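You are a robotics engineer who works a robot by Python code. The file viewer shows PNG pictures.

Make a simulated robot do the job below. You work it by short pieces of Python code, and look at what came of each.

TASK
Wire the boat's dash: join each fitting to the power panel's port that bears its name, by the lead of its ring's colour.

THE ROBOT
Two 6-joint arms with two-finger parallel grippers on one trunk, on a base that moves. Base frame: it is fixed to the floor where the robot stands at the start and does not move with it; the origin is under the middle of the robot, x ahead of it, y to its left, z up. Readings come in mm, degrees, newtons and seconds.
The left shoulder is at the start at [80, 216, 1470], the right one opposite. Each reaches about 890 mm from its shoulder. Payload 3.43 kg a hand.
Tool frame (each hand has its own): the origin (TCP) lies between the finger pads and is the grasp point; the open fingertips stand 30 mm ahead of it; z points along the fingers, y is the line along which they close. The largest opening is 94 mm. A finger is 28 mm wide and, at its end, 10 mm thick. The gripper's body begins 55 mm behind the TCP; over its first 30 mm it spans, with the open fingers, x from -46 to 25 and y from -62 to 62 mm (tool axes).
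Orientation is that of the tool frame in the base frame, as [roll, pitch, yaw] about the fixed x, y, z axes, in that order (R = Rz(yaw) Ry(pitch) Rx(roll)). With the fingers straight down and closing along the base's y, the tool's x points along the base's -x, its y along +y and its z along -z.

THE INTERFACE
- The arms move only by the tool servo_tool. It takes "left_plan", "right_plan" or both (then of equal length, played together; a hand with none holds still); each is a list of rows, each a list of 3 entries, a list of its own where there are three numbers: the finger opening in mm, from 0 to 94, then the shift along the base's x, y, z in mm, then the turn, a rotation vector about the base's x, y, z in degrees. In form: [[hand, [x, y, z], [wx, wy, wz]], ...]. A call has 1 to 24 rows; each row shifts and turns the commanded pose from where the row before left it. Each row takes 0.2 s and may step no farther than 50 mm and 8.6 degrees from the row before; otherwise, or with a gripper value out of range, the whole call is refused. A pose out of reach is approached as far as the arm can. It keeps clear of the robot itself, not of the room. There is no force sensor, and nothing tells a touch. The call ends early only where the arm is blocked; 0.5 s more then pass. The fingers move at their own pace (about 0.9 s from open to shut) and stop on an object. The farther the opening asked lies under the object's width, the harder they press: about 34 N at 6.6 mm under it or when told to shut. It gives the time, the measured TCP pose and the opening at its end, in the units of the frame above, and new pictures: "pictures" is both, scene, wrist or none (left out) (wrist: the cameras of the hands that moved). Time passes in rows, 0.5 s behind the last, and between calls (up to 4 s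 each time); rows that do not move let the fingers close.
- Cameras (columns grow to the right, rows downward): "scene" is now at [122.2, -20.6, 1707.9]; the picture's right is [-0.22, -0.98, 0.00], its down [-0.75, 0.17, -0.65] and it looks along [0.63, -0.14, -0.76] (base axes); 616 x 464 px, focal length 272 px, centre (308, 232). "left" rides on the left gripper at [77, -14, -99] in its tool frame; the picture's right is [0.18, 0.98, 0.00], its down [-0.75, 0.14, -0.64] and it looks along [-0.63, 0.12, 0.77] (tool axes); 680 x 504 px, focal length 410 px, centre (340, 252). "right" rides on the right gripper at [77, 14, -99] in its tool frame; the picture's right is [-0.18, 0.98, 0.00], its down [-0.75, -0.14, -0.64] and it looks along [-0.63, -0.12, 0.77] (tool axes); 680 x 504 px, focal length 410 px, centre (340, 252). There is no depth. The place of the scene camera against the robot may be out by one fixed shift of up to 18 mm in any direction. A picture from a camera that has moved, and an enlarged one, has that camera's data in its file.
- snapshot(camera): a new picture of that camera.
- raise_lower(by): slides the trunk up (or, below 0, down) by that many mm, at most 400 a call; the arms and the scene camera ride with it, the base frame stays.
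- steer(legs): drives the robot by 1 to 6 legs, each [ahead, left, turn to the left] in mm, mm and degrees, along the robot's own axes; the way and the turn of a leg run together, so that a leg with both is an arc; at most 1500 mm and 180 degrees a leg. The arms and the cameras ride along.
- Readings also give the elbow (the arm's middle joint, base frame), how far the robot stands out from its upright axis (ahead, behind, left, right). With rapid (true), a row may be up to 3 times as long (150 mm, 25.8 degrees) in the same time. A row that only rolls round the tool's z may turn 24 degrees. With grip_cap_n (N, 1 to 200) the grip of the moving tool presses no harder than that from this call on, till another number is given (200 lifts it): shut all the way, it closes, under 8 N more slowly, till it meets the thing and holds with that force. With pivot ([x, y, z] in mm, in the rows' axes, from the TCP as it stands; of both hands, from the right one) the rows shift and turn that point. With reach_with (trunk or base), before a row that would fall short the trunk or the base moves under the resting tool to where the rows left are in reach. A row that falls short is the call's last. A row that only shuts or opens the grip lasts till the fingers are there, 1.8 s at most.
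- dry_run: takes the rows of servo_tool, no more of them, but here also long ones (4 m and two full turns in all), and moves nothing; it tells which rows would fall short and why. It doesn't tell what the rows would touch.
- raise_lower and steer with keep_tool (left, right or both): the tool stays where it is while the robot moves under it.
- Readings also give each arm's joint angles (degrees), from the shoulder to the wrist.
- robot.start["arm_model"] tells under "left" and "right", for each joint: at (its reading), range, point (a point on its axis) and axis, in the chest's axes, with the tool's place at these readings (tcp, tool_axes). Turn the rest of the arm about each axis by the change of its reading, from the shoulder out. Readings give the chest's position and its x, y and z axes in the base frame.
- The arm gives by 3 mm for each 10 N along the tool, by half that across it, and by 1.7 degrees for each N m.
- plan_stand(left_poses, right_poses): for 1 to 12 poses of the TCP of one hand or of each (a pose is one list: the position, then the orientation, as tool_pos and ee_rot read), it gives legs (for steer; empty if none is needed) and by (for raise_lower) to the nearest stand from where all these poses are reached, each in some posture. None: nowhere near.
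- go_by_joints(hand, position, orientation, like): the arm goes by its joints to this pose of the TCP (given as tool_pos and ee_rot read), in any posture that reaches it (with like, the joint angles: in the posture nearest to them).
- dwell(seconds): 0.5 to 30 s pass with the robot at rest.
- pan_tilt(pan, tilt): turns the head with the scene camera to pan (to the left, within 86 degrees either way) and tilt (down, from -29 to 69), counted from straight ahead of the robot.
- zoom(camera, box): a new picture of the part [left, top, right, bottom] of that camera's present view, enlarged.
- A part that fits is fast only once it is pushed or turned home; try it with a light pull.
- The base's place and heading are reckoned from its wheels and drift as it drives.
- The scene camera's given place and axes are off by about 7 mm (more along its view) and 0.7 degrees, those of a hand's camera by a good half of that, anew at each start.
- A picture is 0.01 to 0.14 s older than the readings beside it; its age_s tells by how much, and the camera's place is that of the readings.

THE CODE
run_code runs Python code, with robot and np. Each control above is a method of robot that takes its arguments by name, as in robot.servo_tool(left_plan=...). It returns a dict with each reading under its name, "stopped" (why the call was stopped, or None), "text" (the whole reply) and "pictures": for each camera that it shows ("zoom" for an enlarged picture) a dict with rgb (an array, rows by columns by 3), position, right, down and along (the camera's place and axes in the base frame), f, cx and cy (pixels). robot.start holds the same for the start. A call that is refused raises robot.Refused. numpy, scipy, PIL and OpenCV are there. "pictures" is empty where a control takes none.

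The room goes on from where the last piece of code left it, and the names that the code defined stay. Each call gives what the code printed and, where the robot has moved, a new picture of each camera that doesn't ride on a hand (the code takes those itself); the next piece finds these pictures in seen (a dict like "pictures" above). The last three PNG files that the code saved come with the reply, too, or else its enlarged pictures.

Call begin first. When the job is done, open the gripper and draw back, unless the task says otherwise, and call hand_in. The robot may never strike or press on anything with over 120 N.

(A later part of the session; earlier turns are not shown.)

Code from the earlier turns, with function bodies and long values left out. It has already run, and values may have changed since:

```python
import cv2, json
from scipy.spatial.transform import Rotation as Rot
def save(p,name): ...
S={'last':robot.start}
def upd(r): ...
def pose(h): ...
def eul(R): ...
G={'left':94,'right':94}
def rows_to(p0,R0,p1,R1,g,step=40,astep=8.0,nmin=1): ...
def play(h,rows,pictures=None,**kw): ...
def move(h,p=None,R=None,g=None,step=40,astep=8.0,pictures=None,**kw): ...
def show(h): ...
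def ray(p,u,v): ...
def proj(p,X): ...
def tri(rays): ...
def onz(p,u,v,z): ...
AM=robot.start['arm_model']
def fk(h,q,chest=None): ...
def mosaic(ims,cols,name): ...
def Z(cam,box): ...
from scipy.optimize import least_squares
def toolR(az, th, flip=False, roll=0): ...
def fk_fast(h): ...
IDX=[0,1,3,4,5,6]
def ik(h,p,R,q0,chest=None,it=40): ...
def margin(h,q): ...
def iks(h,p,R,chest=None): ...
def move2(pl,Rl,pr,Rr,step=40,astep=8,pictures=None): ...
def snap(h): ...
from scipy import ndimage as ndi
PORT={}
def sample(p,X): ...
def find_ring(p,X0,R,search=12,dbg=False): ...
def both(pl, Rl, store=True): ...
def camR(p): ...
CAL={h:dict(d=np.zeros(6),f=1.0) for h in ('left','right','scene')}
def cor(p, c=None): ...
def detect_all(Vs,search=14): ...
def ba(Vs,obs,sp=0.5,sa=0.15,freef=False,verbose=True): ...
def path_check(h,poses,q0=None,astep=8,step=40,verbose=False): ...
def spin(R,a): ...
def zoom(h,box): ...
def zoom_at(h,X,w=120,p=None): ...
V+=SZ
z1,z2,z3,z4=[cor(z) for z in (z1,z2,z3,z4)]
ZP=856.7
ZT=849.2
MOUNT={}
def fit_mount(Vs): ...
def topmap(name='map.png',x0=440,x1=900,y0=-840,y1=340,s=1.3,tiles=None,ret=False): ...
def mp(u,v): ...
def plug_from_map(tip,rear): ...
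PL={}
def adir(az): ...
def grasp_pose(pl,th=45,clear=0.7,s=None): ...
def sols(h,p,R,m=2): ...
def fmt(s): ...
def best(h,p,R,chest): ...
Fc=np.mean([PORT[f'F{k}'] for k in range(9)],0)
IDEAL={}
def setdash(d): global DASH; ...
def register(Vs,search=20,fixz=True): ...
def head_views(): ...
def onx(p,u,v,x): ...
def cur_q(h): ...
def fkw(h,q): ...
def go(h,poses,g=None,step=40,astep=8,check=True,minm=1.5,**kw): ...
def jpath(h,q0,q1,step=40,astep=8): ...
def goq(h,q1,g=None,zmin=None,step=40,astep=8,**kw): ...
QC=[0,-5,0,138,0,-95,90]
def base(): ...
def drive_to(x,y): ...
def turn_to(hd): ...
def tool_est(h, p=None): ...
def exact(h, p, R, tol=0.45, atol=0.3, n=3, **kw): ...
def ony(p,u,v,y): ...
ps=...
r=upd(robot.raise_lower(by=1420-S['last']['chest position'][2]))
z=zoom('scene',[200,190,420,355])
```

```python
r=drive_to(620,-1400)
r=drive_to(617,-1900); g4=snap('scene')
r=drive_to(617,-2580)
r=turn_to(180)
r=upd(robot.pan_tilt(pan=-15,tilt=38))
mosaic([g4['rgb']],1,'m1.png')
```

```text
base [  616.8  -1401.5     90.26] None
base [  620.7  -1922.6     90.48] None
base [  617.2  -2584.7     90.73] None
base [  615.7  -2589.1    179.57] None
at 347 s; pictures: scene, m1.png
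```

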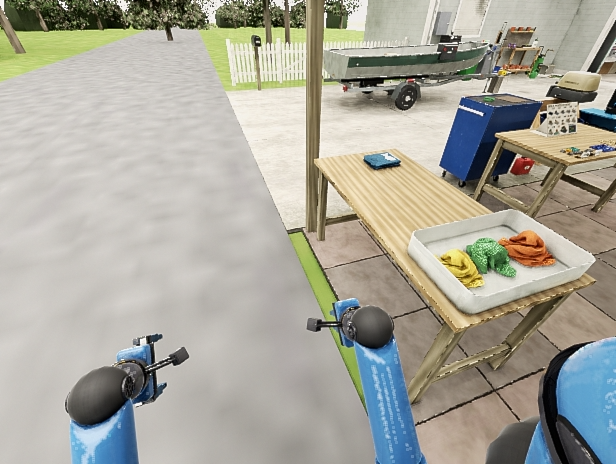

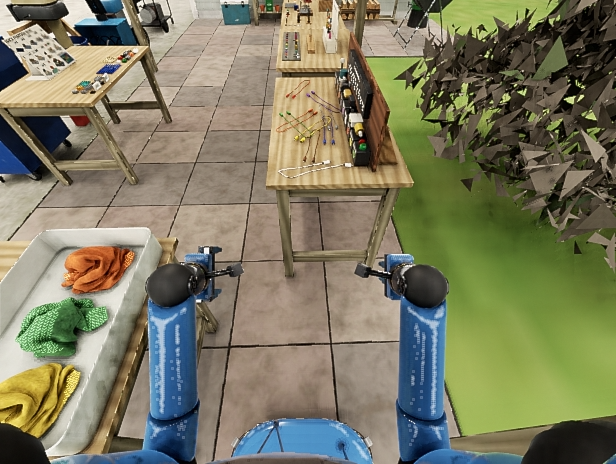

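```python
g=cor(dict(seen['scene'],hand='scene')); print('post',onz(g,312,232,0),'laundry',onz(g,314,160,805))
r=drive_to(-2350,-2680)
r=turn_to(90)
r=upd(robot.pan_tilt(pan=-15,tilt=38))
```

```text
post [-1541.79 -1935.7      0.  ] laundry [-1436.62 -1964.9    805.  ]
base [-2441.9  -2725.9   -178.86] None
base [-2440.7  -2725.4     91.27] None
at 377 s; pictures: scene
```

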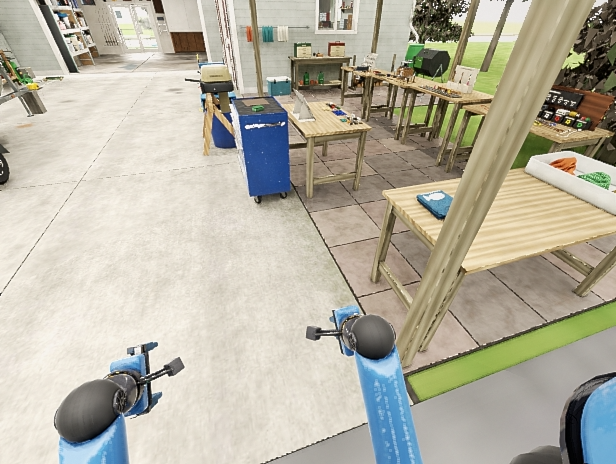

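```python
g=cor(dict(seen['scene'],hand='scene')); print('post',onz(g,402,365,0),'laundry',onz(g,384,192,805),'brick',onz(g,305,138,830),'cab',onz(g,257,203,0),onz(g,283,199,0))
r=drive_to(-2330,-1500); r=drive_to(-2200,-720)
r=turn_to(0)
r=upd(robot.pan_tilt(pan=0,tilt=40))
```

```text
post [-1650.14 -1957.43     0.  ] laundry [-1571.51 -1234.23   805.  ] brick [-1850.24  -229.11   830.  ] cab [-2332.71   119.58     0.  ] [-2027.14   136.89     0.  ]
base [-2330.5  -1442.8     92.12] None
base [-2194.7   -702.9     92.09] None
base [-2193.4   -702.2     -1.75] None
at 399 s; pictures: scene
```

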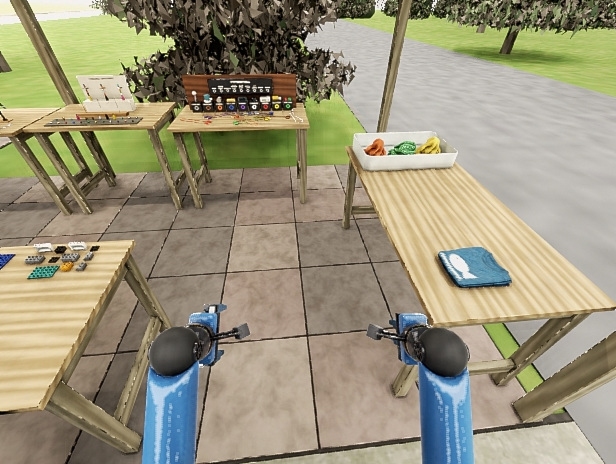

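```python
g=cor(dict(seen['scene'],hand='scene'))
print('brick leg',onz(g,132,452,0),onz(g,165,333,0),'brick top',[onz(g,134,241,z) for z in (750,850)],[onz(g,45,407,z) for z in (750,850)])
print('laundry',onz(g,432,321,805),onz(g,346,148,805),'dash table',onz(g,168,129,ZT),onz(g,309,125,ZT))
r=drive_to(-1500,-660); r=drive_to(-700,-630)
r=upd(robot.pan_tilt(pan=0,tilt=45))
```

```text
brick leg [-1719.23   133.08     0.  ] [-1094.64   200.07    -0.  ] brick top [array([-1017.42,   136.01,   750.  ]), array([-1129.75,    46.17,   850.  ])] [array([-1755.69,    68.53,   750.  ]), array([-1788.6 ,   -14.05,   850.  ])]
laundry [-1539.9  -1171.21   805.  ] [  -26.48 -1074.29   805.  ] dash table [281.71 392.95 849.2 ] [ 365.32 -798.43  849.2 ]
base [-1490.9   -660.      -0.93] None
base [-662.4  -626.7    -0.93] None
at 413 s; pictures: scene
```

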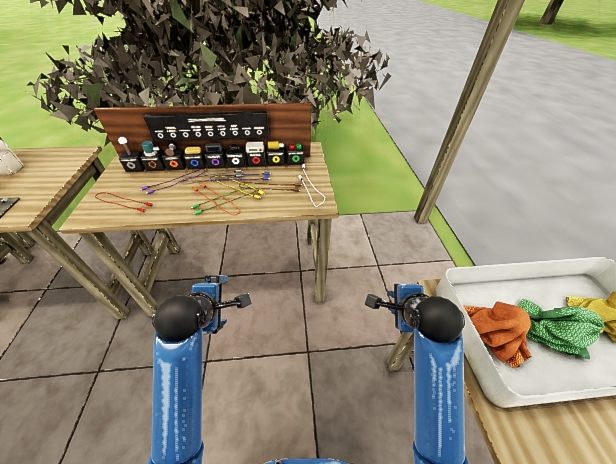

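```python
TF=dict(R=np.eye(3),t=np.zeros(3))   # odo = R@map + t
def cvt_pic(p):
    if p.get('mapped'): return p
    q=dict(p); R,t=TF['R'],TF['t']; q['position']=R.T@(np.array(p['position'])-t)
    for k in ('right','down','along'): q[k]=R.T@np.array(p[k])
    q['mapped']=True; return q
def upd(r):
    r0=r; r=dict(r); R,t=TF['R'],TF['t']
    if 'left_tool_pos' in r:
        S['odo']=r0
        for h in ('left','right'):
            r[h+'_tool_pos']=np.round(R.T@(np.array(r[h+'_tool_pos'])-t),2).tolist()
            r[h+'_ee_rot']=np.round(eul(R.T@Rot.from_euler('xyz',r[h+'_ee_rot'],degrees=True).as_matrix()),3).tolist()
        r['chest position']=(R.T@(np.array(r['chest position'])-t)).tolist(); r['chest axes']=(np.array(r['chest axes'])@R).tolist()
        S['last']=r
    r['pictures']={k:cvt_pic(v) for k,v in r.get('pictures',{}).items()}
    return r
def snap(h):
    p=cvt_pic(robot.snapshot(camera=h)['pictures'][h]); p['hand']=h
    if h!='scene': p['tp'],p['tR']=pose(h)
    return p
def Z(cam,box): return cvt_pic(robot.zoom(camera=cam,box=[int(round(b)) for b in box])['pictures']['zoom'])
def odo_rows(rows): return [[float(g),(TF['R']@np.array(d,float)).tolist(),(TF['R']@np.array(w,float)).tolist()] for g,d,w in rows]
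def play(h,rows,pictures=None,**kw):
    r=None
    for i in range(0,len(rows),24):
        k=dict(kw); k[h+'_plan']=odo_rows(rows[i:i+24])
        r=upd(robot.servo_tool(**k))
        if r['stopped'] or 'out of reach' in r['text']:
            print('STOPPED',r['stopped'],[l for l in r['text'].split('\n') if 'reach' in l]); break
    G[h]=rows[-1][0]
    return r
del move2, both
DASH0=np.r_[Fc,0.0]
def absorb(d):
    # the dash was found at d in the present map frame: move the frame so that it is at DASH0
    Rz=Rot.from_euler('z',d[3]-DASH0[3],degrees=True).as_matrix(); t=np.array(d[:3])-Rz@DASH0[:3]
    TF['t']=TF['R']@t+TF['t']; TF['R']=TF['R']@Rz; setdash(DASH0); upd(S['odo'])
upd(S['last'])
g=cor(snap('scene')); A=onz(g,130,163.5,892.7); B=onz(g,297,158.5,892.7); print(A,B,np.linalg.norm(A-B))
d=np.r_[(A+B)/2,np.degrees(np.arctan2(*(A-B)[[1,0]]))-90]; print(d); absorb(d); print(base())
r=drive_to(-250,-300); r=turn_to(0)
r=upd(robot.pan_tilt(pan=0,tilt=45))
HV=head_views(); d=register(HV,28); absorb(d); print(base())
```

```text
[751.32 288.71 892.7 ] [ 796.66 -594.86  892.7 ] 884.7394639832984
[ 773.99 -153.07  892.7     2.94]
[-588.77 -657.37   -3.87]
base [-241.2  -282.39   -3.29] None
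base [-244.98 -283.9     0.02] None
register 33 [-3.99 10.21  0.04  1.5 ] rms 0.15427750680106236
[-240.78 -265.47   -1.48]
at 418 s; pictures: scene, 304_zoom.png, 305_zoom.png, 306_zoom.png
```

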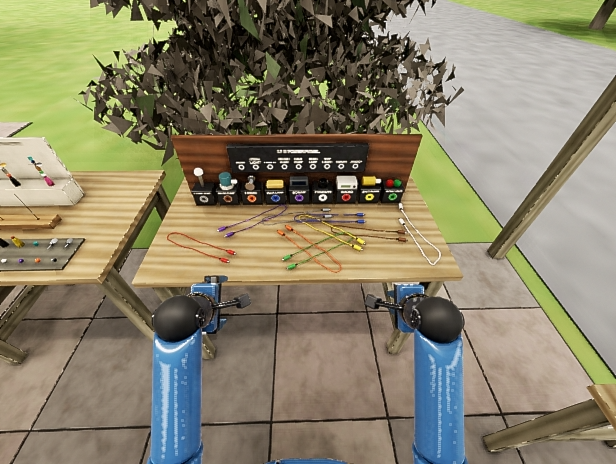

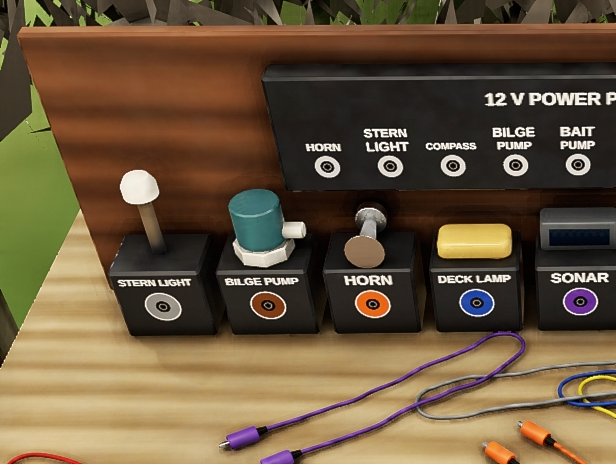

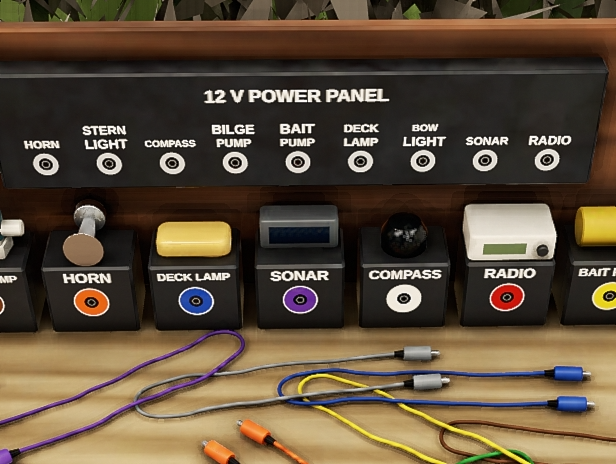

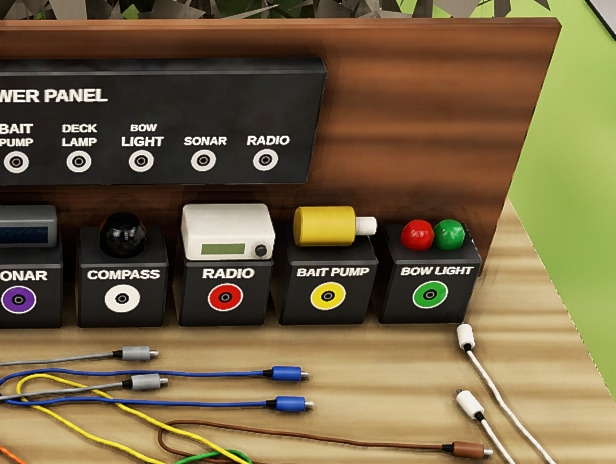

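```python
turn_to(0); drive_to(100,-258); turn_to(0); drive_to(212,-258)
r=upd(robot.raise_lower(by=1390-S['last']['chest position'][2]))
r=upd(robot.pan_tilt(pan=0,tilt=56))
HV=head_views(); d=register(HV,20); absorb(d); print(base())
def solve(h,p,R,near=None,flipok=False,m=2):
    s=[q for q in iks(h,p,R) if margin(h,q)>m and (flipok or abs(q[4])<110)]
    if not s: raise Exception('no ik')
    near=cur_q(h) if near is None else np.array(near)
    return min(s,key=lambda q:np.abs(q-near).sum())
V2=[]
for h in ('left','right'):
    mir=lambda p,R:(np.array(p,float),R) if h=='left' else (np.array([p[0],-516-p[1],p[2]]),np.diag([1.,-1,1])@R@np.diag([1.,-1,1]))
    for p,R in [([760,-60,1060],toolR(0,45)),([770,30,1000],toolR(-15,45)),([770,120,1060],spin(toolR(0,45),-90)),([790,150,980],toolR(0,50,True)),([820,150,1080],toolR(-20,55,True))]:
        p,R=mir(p,R); goq(h,solve(h,p,R),zmin=960); V2.append(snap(h))
    p,R=mir([640,290,1080],toolR(0,30,True)); goq(h,solve(h,p,R),zmin=1000)
d=register(V2,10); 
```

```text
base [-241.45 -263.72    0.01] None
base [ 103.33 -260.58   -0.41] None
base [ 101.91 -258.16   -0.  ] None
base [ 212.79 -258.84    0.11] None
register 24 [ 9.87  2.56 -0.06  0.03] rms 0.17036120375757657
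[ 204.99 -261.54    0.08]
register 22 [ 1.87 -0.93 -0.31 -0.09] rms 0.6867344375295731
at 453 s; pictures: scene, 315_zoom.png, 316_zoom.png, 317_zoom.png
```

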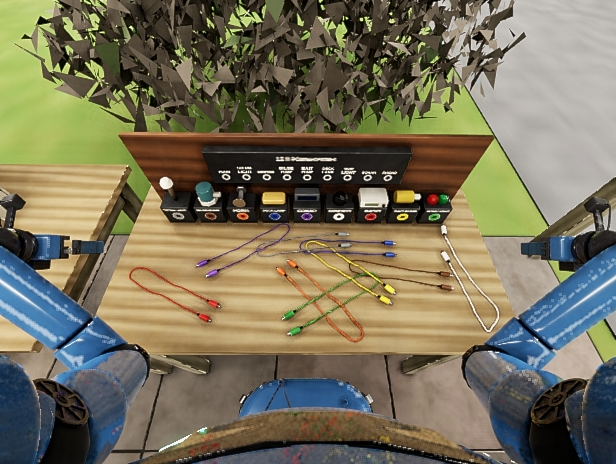

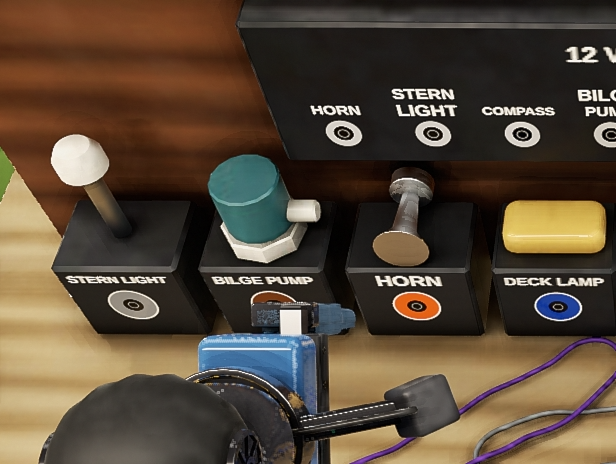

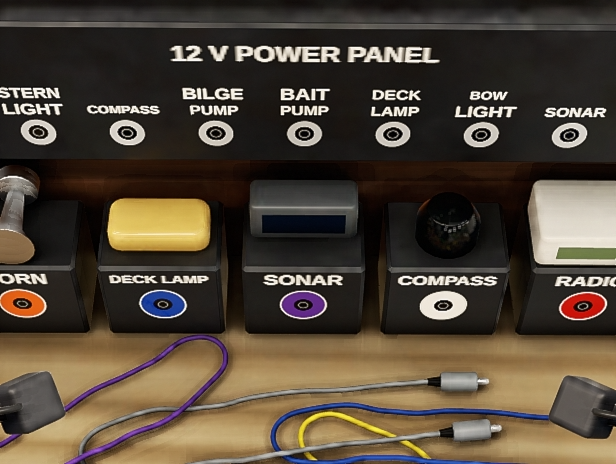

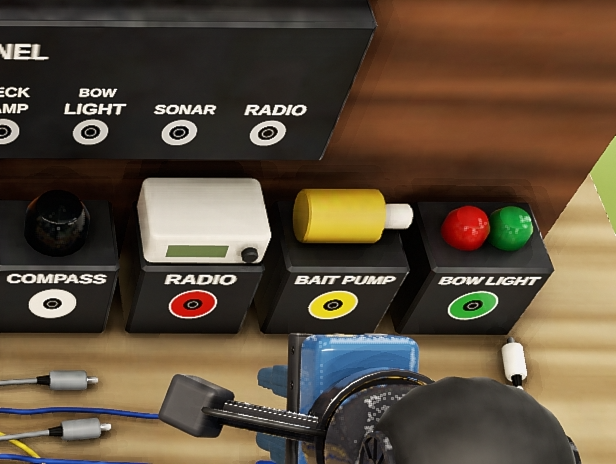

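```python
VOLD=[p for p in V][:-2]
setdash(np.r_[Fc,-0.1]); obs_old=detect_all(VOLD,10); setdash(DASH0)
def ba2(sets,sp=0.35,sa=0.08):
    Vs=[p for s in sets for p in s[0]]; ob=[]; k=0; ses=[]
    for j,(v,o) in enumerate(sets):
        ob+=[(a+k,b,c,j) for a,b,c,_ in o]; k+=len(v)
    hs=['left','right','scene']; nv=len(Vs); ns=len(sets)
    raws=[]
    for p in Vs:
        q=dict(p); q.update(p.get('raw',{})); u,_,vt=np.linalg.svd(camR(q)); raws.append((np.array(q['position']),u@vt,q['f'],q['cx'],q['cy']))
    hv=np.array([hs.index(p.get('hand','scene')) for p in Vs]); RP=np.array([r[0] for r in raws]); RR=np.array([r[1] for r in raws]); RF=np.array([r[2:] for r in raws])
    # views taken at the same pose share their deviation
    key=[tuple(np.round(r[0],1)) for r in raws]; uk=sorted(set(key)); gi=np.array([uk.index(x) for x in key]); ng=len(uk)
    oi=np.array([o[0] for o in ob]); ouv=np.array([o[2] for o in ob]); os_=np.array([o[3] for o in ob]); isP=np.array([o[1][0]=='P' for o in ob]); kk=np.array([int(o[1][1])-4 for o in ob])
    x0=np.r_[np.concatenate([CAL[h]['d'] for h in hs]),108,61.97,IDEAL['P4'],np.tile(DASH0,ns),np.zeros(6*ng)]; n1=23+4*ns
    W=np.ones(len(ob))
    def res(x,out=False):
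        c=x[:18].reshape(3,6); g=x[18:23]; D=x[23:n1].reshape(-1,4); dv=x[n1:].reshape(-1,6)
        X=np.where(isP[:,None],g[2:5]+np.outer(kk,[0,-g[1],0]),np.outer(kk,[0,-g[0],0]))
        X=Rot.from_euler('z',D[os_,3][:,None],degrees=True).apply(X)+D[os_,:3]
        d=c[hv]+dv[gi]; P=RP+np.einsum('nij,nj->ni',RR,d[:,:3]); Rc=RR@Rot.from_rotvec(d[:,3:],degrees=True).as_matrix()
        Y=np.einsum('nji,nj->ni',Rc[oi],X-P[oi]); f=RF[oi,0]
        rr=(RF[oi,1:]+f[:,None]*Y[:,:2]/Y[:,2:]-ouv)*(410/f)[:,None]
        if out: return rr
        return np.r_[(rr*W[:,None]).ravel()/0.08,(dv/np.r_[[sp]*3,[sa]*3]).ravel(),(c/np.r_[[8]*3,[1]*3]).ravel(),(D[1:,2]-D[0,2])/0.05]
    x=x0
    for it in range(3):
        s=least_squares(res,x,method='lm'); x=s.x; e=np.linalg.norm(res(x,True),axis=1); W[:]=1/np.sqrt(1+(e/0.3)**2)
    sd=np.sqrt(np.diag(np.linalg.inv(s.jac.T@s.jac)))
    for j,h in enumerate(hs): CAL[h]=dict(d=x[6*j:6*j+6],f=1.0); print(h,CAL[h]['d'],'+-',sd[6*j:6*j+6])
    g=x[18:23]; print('geom',g,'dash',x[23:n1].reshape(-1,4),sd[23:n1],'rms',np.std(res(x,True)),e.max(),'dev',x[n1:].reshape(-1,6).std(0))
    for k in range(9): IDEAL[f'F{k}']=np.array([0,-g[0]*(k-4),0]); IDEAL[f'P{k}']=g[2:5]+np.array([0,-g[1]*(k-4),0])
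    return x[23:n1].reshape(-1,4)
VN=V2+HV; obs_new=detect_all(VN,10)
D=ba2([(VOLD,obs_old),(VN,obs_new)]); setdash(D[1])
```

```text
left [ 0.62 -2.04  0.45  0.04 -0.49  0.03] +- [0.18 0.33 0.32 0.05 0.04 0.02]
right [ 0.27  1.71  5.54 -0.35 -0.38 -0.17] +- [0.19 0.33 0.32 0.05 0.04 0.02]
scene [-5.67  4.06 -6.69 -0.24  0.61 -0.09] +- [0.51 1.1  0.55 0.09 0.06 0.06]
geom [107.95  61.97  49.64   0.01 133.01] dash [[ 870.5  -258.33  892.56   -0.1 ]
 [ 872.78 -259.28  892.48   -0.1 ]] [0.27 0.11 0.26 0.02 0.3  0.17 0.26 0.03] rms 0.04022447167710184 0.21464815512698304 dev [0.36 0.33 0.68 0.06 0.07 0.1 ]
at 453 s; pictures: none, as the robot has not moved
```

```python
DIM=dict(L=28.0,R=7.5,c=1.2,pl=9.5,pr=2.75)
AA=np.linspace(0,2*np.pi,48,endpoint=False)
def plug_hulls(p,front,ax,D=None):
    D=D or DIM; ax=np.array(ax,float)/np.linalg.norm(ax); u=np.cross(ax,[0,0,1.]); u/=np.linalg.norm(u); v=np.cross(u,ax)
    C=np.outer(np.cos(AA),u)+np.outer(np.sin(AA),v)
    def H(prof): return np.concatenate([proj(p,front+ax*s+C*r) for s,r in prof])
    L,R,c,pl,pr=[D[k] for k in ('L','R','c','pl','pr')]
    return H([(-L,R-c),(-L+c,R),(-c,R),(0,R-c)]),H([(0,pr),(pl-2.2,pr),(pl-0.9,0.8*pr),(pl,0.4*pr)]),H([(-L,4.0),(-L-10,2.6)])
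def hull_pts(P,ds):
    idx=cv2.convexHull(P.astype(np.float32),returnPoints=False).ravel(); Q=P[idx]; cen=Q.mean(0); out=[]; acc=ds/2
    for a,b,i,j in zip(Q,np.roll(Q,-1,0),idx,np.roll(idx,-1)):
        l=np.linalg.norm(b-a)
        if l<1e-6: continue
        n=np.array([b[1]-a[1],a[0]-b[0]])/l; n=n if n@(a-cen)>0 else -n
        while acc<l: out.append((i,j,acc/l,n[0],n[1])); acc+=ds
        acc-=l
    return np.array(out),Q.astype(np.float32)
def fit_plug(pics,model,x0,sig,wins=(2.5,1.2,0.6,0.5),keep=None,draw=True):
    # model(x)->(front,axis,D)
    x=np.array(x0,float); x0=x.copy(); sig=np.array(sig,float); imgs=[cv2.GaussianBlur(p['rgb'].astype(np.float32),(0,0),1.0) for p in pics]
    for win in wins:
        data=[]
        for p,img in zip(pics,imgs):
            f,ax,D=model(x); Hs=plug_hulls(p,f,ax,D); sc=p['f']/((f-p['position'])@p['along'])
            hp=[hull_pts(h,max(1.5,0.6*sc)) for h in Hs]; items=[]
            for part in (0,1):
                T=hp[part][0]; i,j,t,n=T[:,0].astype(int),T[:,1].astype(int),T[:,2:3],T[:,3:5]; P=Hs[part][i]*(1-t)+Hs[part][j]*t
                ok=np.ones(len(P),bool)
                for o in range(3):
                    if o!=part: ok&=np.array([cv2.pointPolygonTest(hp[o][1],(float(a),float(b)),True)<-0.7*sc for a,b in P])
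                if keep is not None: ok&=keep(p,P,part)
                ts=np.arange(-win*sc,win*sc+0.01,0.25); Q=P[:,None,:]+n[:,None,:]*ts[None,:,None]
                ok&=(Q.min((1,2))>2)&(Q[...,0].max(1)<img.shape[1]-2)&(Q[...,1].max(1)<img.shape[0]-2)
                I=np.stack([ndi.map_coordinates(img[...,c],[Q[...,1]-0.5,Q[...,0]-0.5],order=1,mode='nearest') for c in range(3)],-1)
                dI=np.gradient(I,axis=1); Gm=np.sqrt((dI**2).sum(-1)+3*((dI-dI.mean(-1,keepdims=True))**2).sum(-1)); Gm=ndi.gaussian_filter1d(Gm,2,axis=1)
                k=(Gm*np.exp(-0.5*(ts/(1.2*win*sc))**2)).argmax(1); ok&=(k>0)&(k<len(ts)-1)&(Gm[np.arange(len(k)),k]>1.0)
                E=P+n*ts[k][:,None]; items.append((part,i[ok],j[ok],t[ok],n[ok],E[ok]))
            data.append((p,sc,items))
        def res(x,out=False):
            f,ax,D=model(x); rr=[]
            for p,sc,items in data:
                Hs=plug_hulls(p,f,ax,D)
                for part,i,j,t,n,E in items: rr.append(((Hs[part][i]*(1-t)+Hs[part][j]*t-E)*n).sum(1)/sc)
            rr=np.concatenate(rr)
            if out: return rr
            s0=max(0.12,win/6); r_=rr/s0
            return np.r_[np.sign(r_)*np.sqrt(2*np.log1p(r_**2/2)),(x-x0)/sig]
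        x=least_squares(res,x,method='lm',diff_step=None,x_scale=sig).x
    rr=res(x,True); ims=[]
    if draw:
        f,ax,D=model(x)
        for p,sc,items in data:
            im=p['rgb'].astype(np.uint8).copy()
            for h in plug_hulls(p,f,ax,D)[:2]: cv2.polylines(im,[np.round((cv2.convexHull(h.astype(np.float32))-0.5)*8).astype(np.int32)],True,(0,255,255),1,cv2.LINE_AA,3)
            for it in items:
                for e in it[5]: im[int(np.clip(e[1],0,im.shape[0]-1)),int(np.clip(e[0],0,im.shape[1]-1))]=(255,0,255)
            ims.append(im)
    return x,dict(n=len(rr),inl=float(np.mean(np.abs(rr)<0.25)),med=float(np.median(np.abs(rr))),ims=ims)
z1,z2=cor(z1),cor(z2); ims=[]
for zz,n in ((z1,'purple0'),(z2,'brown0')):
    pl=PL[n]
    x,o=fit_plug([zz],lambda x:(np.array([x[0],x[1],ZP]),adir(x[2]),dict(L=x[3],R=x[4],c=x[5],pl=x[6],pr=x[7])),[*pl['front'][:2],pl['az'],28,7.5,1.2,9.5,2.75],[3,3,5,1,0.5,0.5,1,0.5],wins=(3,2,1.2,0.6,0.5))
    print(x,o['n'],o['inl'],o['med']); ims+=o['ims']
mosaic(ims,2,'m1.png')
```

```text
[705.61  81.49 119.93  28.1    7.5    1.08   9.11   2.77] 145 0.9517241379310345 0.011623400908513258
[ 674.22 -698.82  -99.83   28.3     7.56    1.13    9.13    2.78] 147 0.9727891156462585 0.0080417560754147
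at 453 s; pictures: m1.png
```

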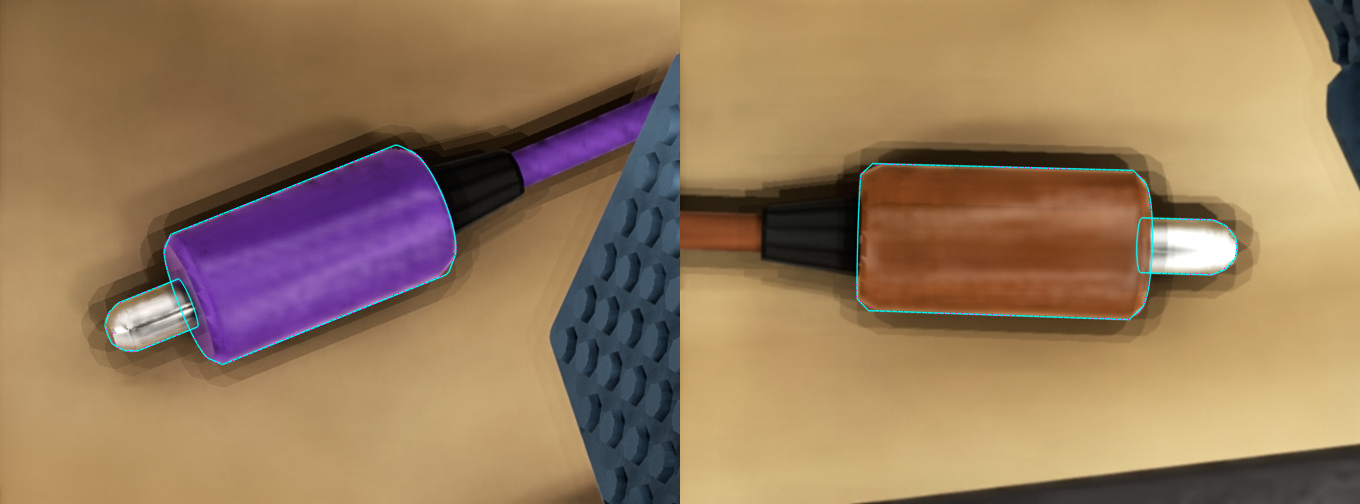

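```python
DIM=dict(L=28.0,R=7.5,c=1.1,pl=9.08,pr=2.76); ZT=850.0; ZP=857.5
fit_mount([p for p in V+V2 if p.get('hand') in ('left','right')])
Tm=(MOUNT['left'][0]*[1,-1,1]+MOUNT['right'][0])/2; MOUNT['right']=(Tm,MOUNT['right'][1]); MOUNT['left']=(Tm*[1,-1,1],MOUNT['left'][1]); print(Tm)
def tool_cam(p):
    q=dict(p); q.update(p.get('raw',{})); T,Rm=MOUNT[p['hand']]; u,_,vt=np.linalg.svd(camR(q)); R=u@vt@Rm.T
    return np.array(q['position'])-R@T,R
def axis(az,el): return np.array([np.cos(np.radians(az))*np.cos(np.radians(el)),np.sin(np.radians(az))*np.cos(np.radians(el)),np.sin(np.radians(el))])
def measure(h,pl,w=150,wins=(4,3,2,1.2,0.6,0.5),el=0,sel=3,sz=3):
    p=cor(snap(h)); f=np.array(pl['front'],float)
    z=zoom_at(h,f-adir(pl['az'])*11,w,p)
    x,o=fit_plug([z],lambda x:(x[:3],axis(x[3],x[4]),DIM),[*f,pl['az'],el],[4,4,sz,6,sel],wins=wins)
    print('plug',x,'n',o['n'],'inl',round(o['inl'],2),'med',round(o['med'],3))
    return dict(front=x[:3],az=x[3],el=x[4],pic=p,z=z,im=o['ims'][0],inl=o['inl'])
def approach(h,pl,th=45,up=40,g=34,zmin=960,q7=None):
    p,R=grasp_pose(pl,th); near=cur_q(h)
    if q7 is not None: near[6]=q7
    qg=solve(h,p,R,near,m=1); 
    q,ok=ik(h,p+[0,0,up],R,qg); assert ok and margin(h,q)>1,(q,margin(h,q))
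    for hi in (130,100,80,60):
        q1,ok=ik(h,p+[0,0,hi],R,q)
        if ok and margin(h,q1)>1: break
    ps=jpath(h,cur_q(h),q1); P=np.array([a[0] for a in ps]); print('via zmin',P[:,2].min().round(),'xmax',P[:,0].max().round(),'q',np.round(qg),'m',round(margin(h,qg)))
    if P[:,0].max()>max(830,p[0]+5): raise Exception('path too near the dash')
    goq(h,q1,g=g,zmin=min(zmin,P[0,2]-5,P[-1,2]-5)); go(h,[(p+[0,0,up],R)],g=g,step=25,minm=0.5)
    m=measure(h,pl); m['th']=th; return m
m=topmap()
```

```text
left 19 [  76.91  -14.18 -100.04] [1.19 0.83 0.81] [0.1  0.06 0.08]
right 19 [ 77.2   14.84 -99.97] [1.15 0.92 0.82] [0.12 0.1  0.06]
[  77.05   14.51 -100.01]
at 453 s; pictures: map.png
```

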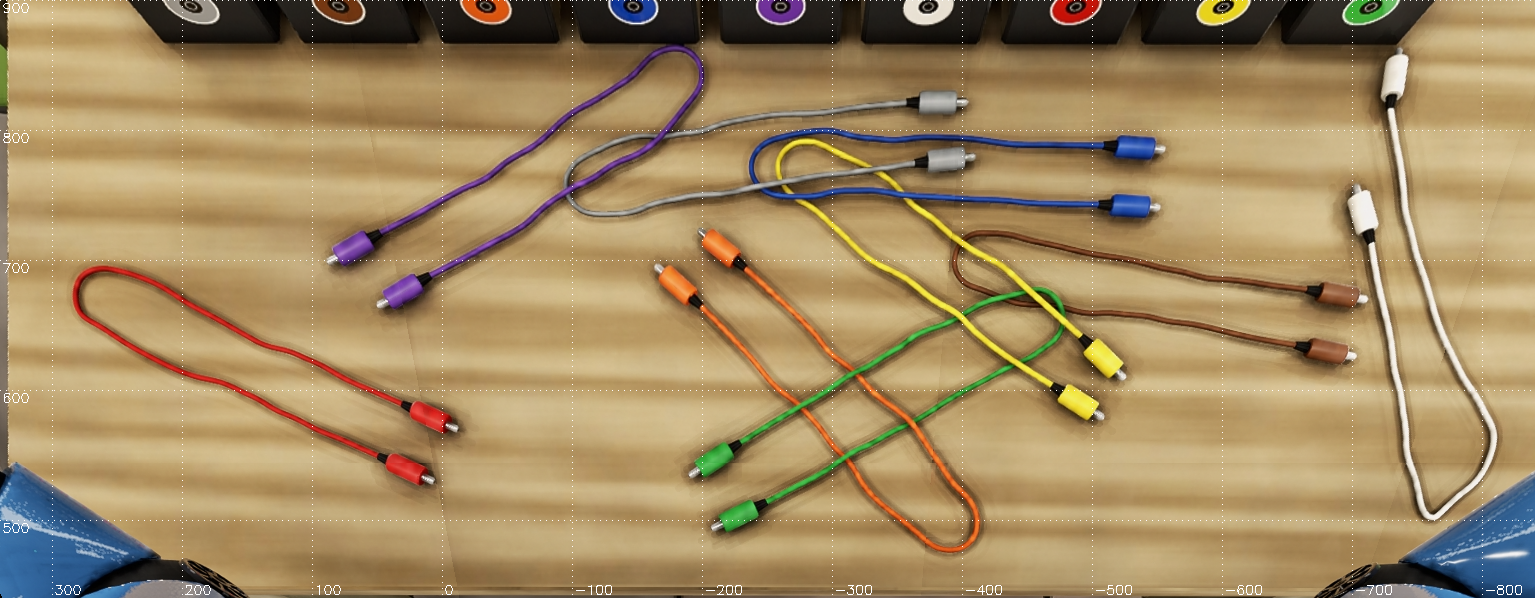

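```python
def coarse(p,f,az,el=0,rng=10,daz=12):
    img=cv2.GaussianBlur(p['rgb'].astype(np.float32),(0,0),3); gx=np.stack([ndi.sobel(img[...,c],1) for c in range(3)],-1)/8; gy=np.stack([ndi.sobel(img[...,c],0) for c in range(3)],-1)/8
    sc=p['f']/((f-p['position'])@p['along']); best=(-1,); H,W=img.shape[:2]
    cen=f-axis(az,el)*14; g=np.arange(-rng,rng+0.1,0.6); DX,DY=[a.ravel() for a in np.meshgrid(g,g)]
    sh=proj(p,cen+np.c_[DX,DY,0*DX])-proj(p,cen)
    for da in np.arange(-daz,daz+0.1,2.0):
        ax=axis(az+da,el); Hs=plug_hulls(p,cen+ax*14,ax); P=[];N=[]
        for part in (0,1):
            T,_=hull_pts(Hs[part],1.2*sc); i,j,t=T[:,0].astype(int),T[:,1].astype(int),T[:,2:3]; P.append(Hs[part][i]*(1-t)+Hs[part][j]*t); N.append(T[:,3:5])
        P=np.concatenate(P); N=np.concatenate(N); Q=P[None]+sh[:,None]; u=np.clip(Q[...,0].astype(int),0,W-1); v=np.clip(Q[...,1].astype(int),0,H-1)
        d=gx[v,u]*N[None,:,0:1]+gy[v,u]*N[None,:,1:2]; s=np.sqrt((d**2).sum(-1)+3*((d-d.mean(-1,keepdims=True))**2).sum(-1)); s=np.sqrt(np.minimum(s,20)).mean(1)
        k=s.argmax()
        if s[k]>best[0]: best=(s[k],cen+[DX[k],DY[k],0]+ax*14,az+da)
    return best[1],best[2]
def measure(h,pl,w=170,wins=(2,1.2,0.6,0.5),sel=3,sz=3,rng=10):
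    p=cor(snap(h)); f=np.array(pl['front'],float); el=pl.get('el',0); az=pl['az']
    z=zoom_at(h,f-adir(az)*11,w,p)
    if rng: f,az=coarse(z,f,az,el,rng)
    x,o=fit_plug([z],lambda x:(x[:3],axis(x[3],x[4]),DIM),[*f,az,el],[3,3,sz,5,sel],wins=wins)
    print('plug',x,'n',o['n'],'inl',round(o['inl'],2),'med',round(o['med'],3))
    return dict(front=x[:3],az=x[3],el=x[4],pic=p,z=z,im=o['ims'][0],inl=o['inl'])
M=approach('left',dict(front=np.array([784,-399,ZP]),az=-84),q7=90)
show('left'); mosaic([M['pic']['rgb'],M['im']],2,'m1.png')
```

```text
via zmin 1012.0 xmax 840.0 q [-20.  27.   0.  59.  43. -69. 106.] m 46
Traceback (most recent call last):
  File "code62", line 23, in <module>
    M=approach('left',dict(front=np.array([784,-399,ZP]),az=-84),q7=90)
  File "code61", line 24, in approach
    if P[:,0].max()>max(830,p[0]+5): raise Exception('path too near the dash')
                                     ^^^^^^^^^^^^^^^^^^^^^^^^^^^^^^^^^^^^^^^^^
Exception: path too near the dash
at 453 s; pictures: none, as the robot has not moved
```

```python
def hand_pts(h,g):
    sy=-1 if h=='left' else 1; P=[]
    for s in (1,-1):
        for x in (14,-14):
            P+=[[x,s*(g/2+10),30],[x,s*g/2,30],[x,s*(g/2+20),5],[x,s*(g/2+28),-45]]
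        for x in (25,-46): P+=[[x,s*64,-55],[x,s*64,-110],[x,0,-55]]
    for dx in (-20,22):
        for dy in (-20,20):
            for dz in (-28,14): P.append([77+dx,sy*14+dy,-100+dz])
    for a in np.arange(0,6.28,0.785):
        for z in (-130,-205): P.append([52*np.cos(a),52*np.sin(a),z])
    return np.array(P,float)
def boxd(P,lo,hi):
    d=np.maximum(np.array(lo)-P,P-np.array(hi)); return np.linalg.norm(np.maximum(d,0),axis=1)+np.minimum(d.max(1),0)
OBS=[([440,-870,700],[1130,340,850]),([872,-740,850],[960,222,938]),([878,-740,850],[960,222,990]),([866,-70,935],[960,-15,995]),([895,155,850],[935,195,1050]),([922,-560,990],[960,45,1120]),([950,-780,850],[975,265,1150])]
def clearance(h,p,R,g=None):
    P=hand_pts(h,G[h] if g is None else g)@R.T+p
    return min(boxd(P,*o).min() for o in OBS)
def goq(h,q1,g=None,zmin=None,step=40,astep=8,cmin=12,**kw):
    ps=jpath(h,cur_q(h),q1,step,astep); g=G[h] if g is None else g
    cl=[clearance(h,a,b,max(g,G[h])) for a,b in ps]
    if min(cl)<min(cmin,cl[0]-1,cl[-1]-1): raise Exception(f'clearance {np.round(cl)}')
    if zmin is not None and min(p[0][2] for p in ps)<zmin: raise Exception('path too low %s'%min(p[0][2] for p in ps))
    rows=[[g,(b[0]-a[0]).tolist(),Rot.from_matrix(b[1]@a[1].T).as_rotvec(degrees=True).tolist()] for a,b in zip(ps,ps[1:])]
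    return play(h,rows,**kw)
def approach(h,pl,th=45,up=40,g=34,q7=None,s=None):
    p,R=grasp_pose(pl,th,s=s); near=cur_q(h)
    if q7 is not None: near[6]=q7
    qg=solve(h,p,R,near,m=1)
    q,ok=ik(h,p+[0,0,up],R,qg); assert ok and margin(h,q)>1,(q,margin(h,q))
    for hi in (130,100,80,60,up):
        q1,ok=ik(h,p+[0,0,hi],R,q)
        if ok and margin(h,q1)>1: break
    P=hand_pts(h,g)@R.T+p; cl=min(boxd(P,*o).min() for o in OBS[1:])
    print('q',np.round(qg),'m',round(margin(h,qg)),'dash clearance',round(cl)); assert cl>3
    goq(h,q1,g=g,cmin=30); go(h,[(p+[0,0,up],R)],g=g,step=25,minm=0.5)
    m=measure(h,pl); m['th']=th; m['s']=s; return m
M=approach('left',dict(front=np.array([784,-399,ZP]),az=-84),q7=90)
show('left'); mosaic([M['pic']['rgb'],M['im']],2,'m1.png')
```

```text
q [-20.  27.   0.  59.  43. -69. 106.] m 46 dash clearance 30
Traceback (most recent call last):
  File "code63", line 39, in <module>
    M=approach('left',dict(front=np.array([784,-399,ZP]),az=-84),q7=90)
  File "code63", line 37, in approach
    goq(h,q1,g=g,cmin=30); go(h,[(p+[0,0,up],R)],g=g,step=25,minm=0.5)
    ~~~^^^^^^^^^^^^^^^^^^
  File "code63", line 23, in goq
    if min(cl)<min(cmin,cl[0]-1,cl[-1]-1): raise Exception(f'clearance {np.round(cl)}')
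                                           ^^^^^^^^^^^^^^^^^^^^^^^^^^^^^^^^^^^^^^^^^^^^
Exception: clearance [197. 194. 183. 154. 126. 102.  81.  62.  53.  44.  33.  25.  19.  13.  10.  12.   9.   6.   3.   2.  12.  21.  33.]
at 453 s; pictures: none, as the robot has not moved
```

```python
def plan_q(h,q0,q1,g,cmin=25,depth=0,step=40):
    ps=jpath(h,q0,q1,step); cl=np.array([clearance(h,a,b,g) for a,b in ps])
    if cl.min()>=min(cmin,cl[0]-1,cl[-1]-1): return ps
    if depth>=2: return None
    qm=(np.array(q0)+np.array(q1))/2; pm,Rm=fkw(h,qm)
    for d in ([-60,0,30],[-110,0,40],[-160,0,60],[0,0,80],[-80,0,110],[-200,0,120],[-120,0,0]):
        qv,ok=ik(h,pm+d,Rm,qm)
        if not ok: continue
        r=np.array(AM[h]['range']); qv[IDX]=np.clip(qv[IDX],r[IDX,0]+4,r[IDX,1]-4)
        if clearance(h,*fkw(h,qv),g)<cmin: continue
        a=plan_q(h,q0,qv,g,cmin,depth+1,step); b=a and plan_q(h,qv,q1,g,cmin,depth+1,step)
        if a and b: return a+b[1:]
    return None
def goq(h,q1,g=None,step=40,cmin=25,zmin=None,**kw):
    g=G[h] if g is None else g
    ps=plan_q(h,cur_q(h),q1,max(g,G[h]),cmin,0,step)
    if ps is None: raise Exception('no clear path')
    if zmin is not None and min(p[0][2] for p in ps)<zmin: raise Exception('path too low %s'%min(p[0][2] for p in ps))
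    rows=[[g,(b[0]-a[0]).tolist(),Rot.from_matrix(b[1]@a[1].T).as_rotvec(degrees=True).tolist()] for a,b in zip(ps,ps[1:])]
    return play(h,rows,**kw)
M=approach('left',dict(front=np.array([784,-399,ZP]),az=-84),q7=90)
show('left'); mosaic([M['pic']['rgb'],M['im']],2,'m1.png')
```

```text
q [-20.  27.   0.  59.  43. -69. 106.] m 46 dash clearance 30
plug [ 781.3  -401.82  859.74  -83.24   -0.51] n 142 inl 0.96 med 0.026
left [781.14, -362.99, 923.44] [179.9, -45.4, -83.864] gap 33.5 J [-20.0, 26.0, 0.0, 67.7, 41.6, -74.7, 111.4] t 459.1
at 459 s; pictures: scene, m1.png
```

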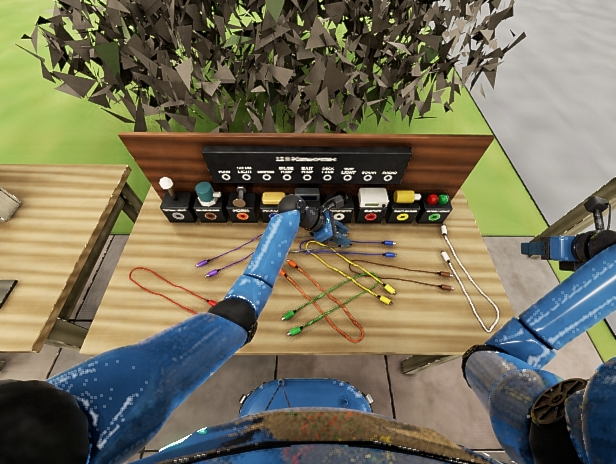

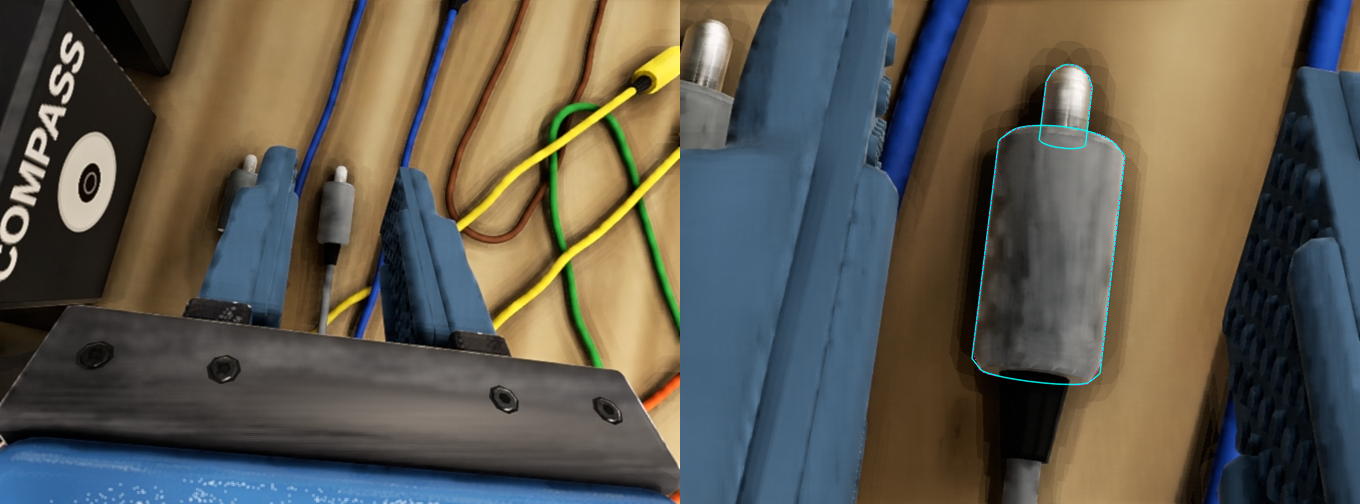

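```python
p=M['pic']
d=find_ring(p,PORT['F5'],18.5,10); print(PORT['F5'],d)
zb=zoom('left',[40,90,240,310]); 
def local_view(pics,f,az,name=None,half=45,s=6,z=852):
    a=adir(az); b=np.array([a[1],-a[0],0]); g=np.arange(-half,half,1/s); U,W=np.meshgrid(g,g)
    P=np.array([f[0],f[1],z])+(-W[...,None]-20)*a+U[...,None]*b; out=np.zeros(U.shape+(3,),np.uint8)
    for p in pics:
        I=sample(p,P); ok=I.min(-1)>=0; out[ok]=I[ok]
    for u in (-27,-17,-10,10,17,27): out[::5,int((u+half)*s)]=255
    for w in (0,22.3): out[int((half+w-20)*s),::5]=255
    return out
lv=local_view([p,M['z']],M['front'],M['az'])
mosaic([zb['rgb'],lv],2,'m1.png')
```

```text
[ 872.59 -367.23  892.48] {'uv': array([ 90.2 , 182.91]), 'X': array([ 872.59, -369.92,  890.48]), 'R': np.float64(18.669817784923936), 'n': 90, 'rms': 0.04974068705950704, 'cc': 0.9717574119567871}
at 459 s; pictures: m1.png
```

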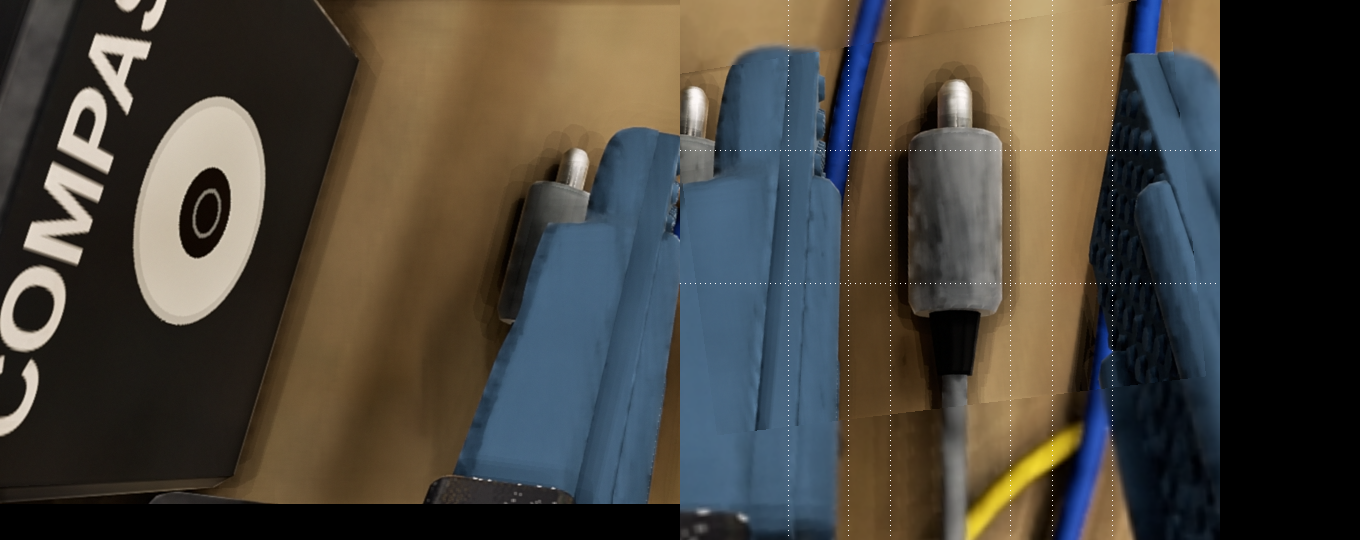

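```python
def keep_fingers(p,P,part):
    h=p['hand']
    if h=='scene' or not p.get('own',True): return np.ones(len(P),bool)
    tp,tR=tool_cam(p); g=p.get('gap',S['last'][h+'_finger_gap']); sy=-1 if h=='left' else 1
    B=np.array([[x,sy*y,z] for x in (-14.5,14.8) for y in (g/2-0.8,g/2+22) for z in (-55,30.6)])
    Hh=cv2.convexHull(proj(p,B@tR.T+tp).astype(np.float32))
    return np.array([cv2.pointPolygonTest(Hh,(float(a),float(b)),False)<0 for a,b in P])
def measure(h,pl,w=170,wins=(2,1.2,0.6,0.5),sel=3,sz=3,rng=10,sxy=3,saz=5):
    p=cor(snap(h)); f=np.array(pl['front'],float); el=pl.get('el',0); az=pl['az']
    z=zoom_at(h,f-adir(az)*11,w,p); z['gap']=S['last'][h+'_finger_gap']
    if rng: f,az=coarse(z,f,az,el,rng)
    x,o=fit_plug([z],lambda x:(x[:3],axis(x[3],x[4]),DIM),[*f,az,el],[sxy,sxy,sz,saz,sel],wins=wins,keep=keep_fingers)
    tp,tR=tool_cam(z); ft=tR.T@(x[:3]-tp); at=tR.T@axis(x[3],x[4])
    print('plug',x,'n',o['n'],'inl',round(o['inl'],2),'med',round(o['med'],3),'| in tool',ft,'th',round(np.degrees(np.arctan2(at[2],at[0])),1),'side',round(np.degrees(np.arcsin(at[1])),1))
    return dict(front=x[:3],az=x[3],el=x[4],pic=p,z=z,im=o['ims'][0],inl=o['inl'],tp=tp,tR=tR,ft=ft,at=at)
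def rel(h,M,p,R,g=None,step=8,**kw):
    # move to (p,R), given in the frame of the measurement M
    return play(h,rows_to(M['tp'],M['tR'],p,R,G[h] if g is None else g,step,4),**kw)
def gpose(M,th,s=None,clear=0.5):
    p,R=grasp_pose(M,th,clear,s); p[2]+=M['front'][2]-ZP; return p,R
M['tp'],M['tR']=tool_cam(M['z'])
p,R=gpose(M,45); rel('left',M,p+[0,0,17],R,g=18.5)
M2=measure('left',M,rng=3); show('left')
mosaic([M2['pic']['rgb'],M2['im']],2,'m1.png')
```

```text
plug [ 782.4  -400.79  857.96  -83.5    -1.19] n 91 inl 0.95 med 0.017 | in tool [-6.98  0.23 51.44] th 46.0 side 0.3
left [777.94, -369.26, 899.34] [-179.8, -44.9, -83.464] gap 18.7 J [-20.9, 25.8, 0.0, 64.0, 41.4, -70.7, 110.0] t 460.1
at 460 s; pictures: scene, m1.png
```

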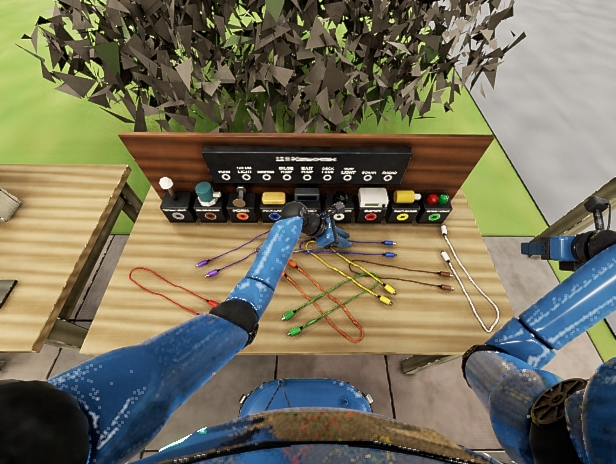

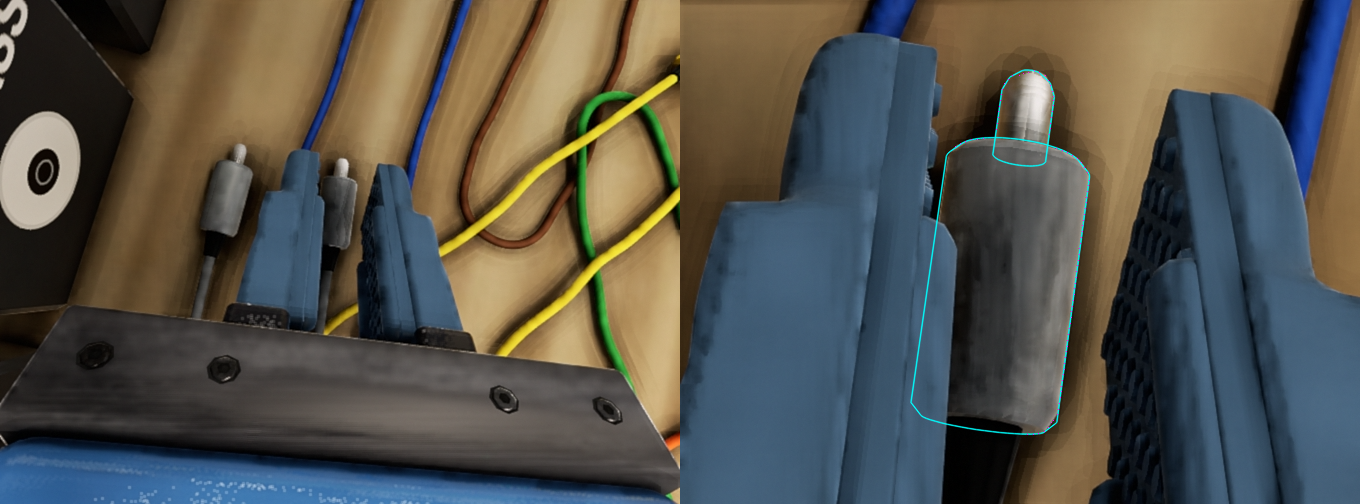

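```python
p,R=gpose(M2,45); rel('left',M2,p,R,step=6)
M3=measure('left',M2,rng=2); show('left')
r=play('left',[[0,[0,0,0],[0,0,0]]]); show('left')
M4=measure('left',M3,rng=0)
r=play('left',[[0,[0,0,10],[0,0,0]]]*4); show('left')
def inhand(h,Mh,**kw):
    s=snap(h); tp,tR=tool_cam(s); a=tR@Mh['at']
    return measure(h,dict(front=tp+tR@Mh['ft'],az=np.degrees(np.arctan2(a[1],a[0])),el=np.degrees(np.arcsin(a[2]))),rng=0,**kw)
M5=inhand('left',M4)
mosaic([M3['im'],M4['im'],M5['pic']['rgb'],M5['im']],2,'m1.png')
```

```text
plug [ 783.06 -400.49  858.61  -83.18   -0.58] n 122 inl 0.94 med 0.027 | in tool [ 6.33  0.83 42.88] th 45.7 side -0.0
left [779.81, -365.89, 883.44] [-179.7, -45.1, -83.564] gap 18.5 J [-20.4, 26.2, 0.0, 60.6, 42.5, -68.7, 107.4] t 461.0
left [778.26, -365.17, 882.44] [179.8, -45.3, -83.164] gap 13.6 J [-20.3, 26.3, 0.0, 60.3, 42.7, -68.8, 107.3] t 461.8
plug [ 783.93 -400.31  859.92  -82.67   -0.55] n 87 inl 0.92 med 0.023 | in tool [ 7.04 -0.64 42.75] th 45.8 side -0.5
left [777.86, -366.44, 922.14] [179.7, -44.9, -83.064] gap 13.6 J [-20.5, 25.4, 0.0, 68.8, 40.8, -74.5, 112.9] t 462.9
plug [ 782.47 -403.31  891.69  -80.36    0.86] n 83 inl 0.75 med 0.154 | in tool [ 4.7 -0.1 47.5] th 44.1 side -3.0
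at 463 s; pictures: scene, m1.png
```

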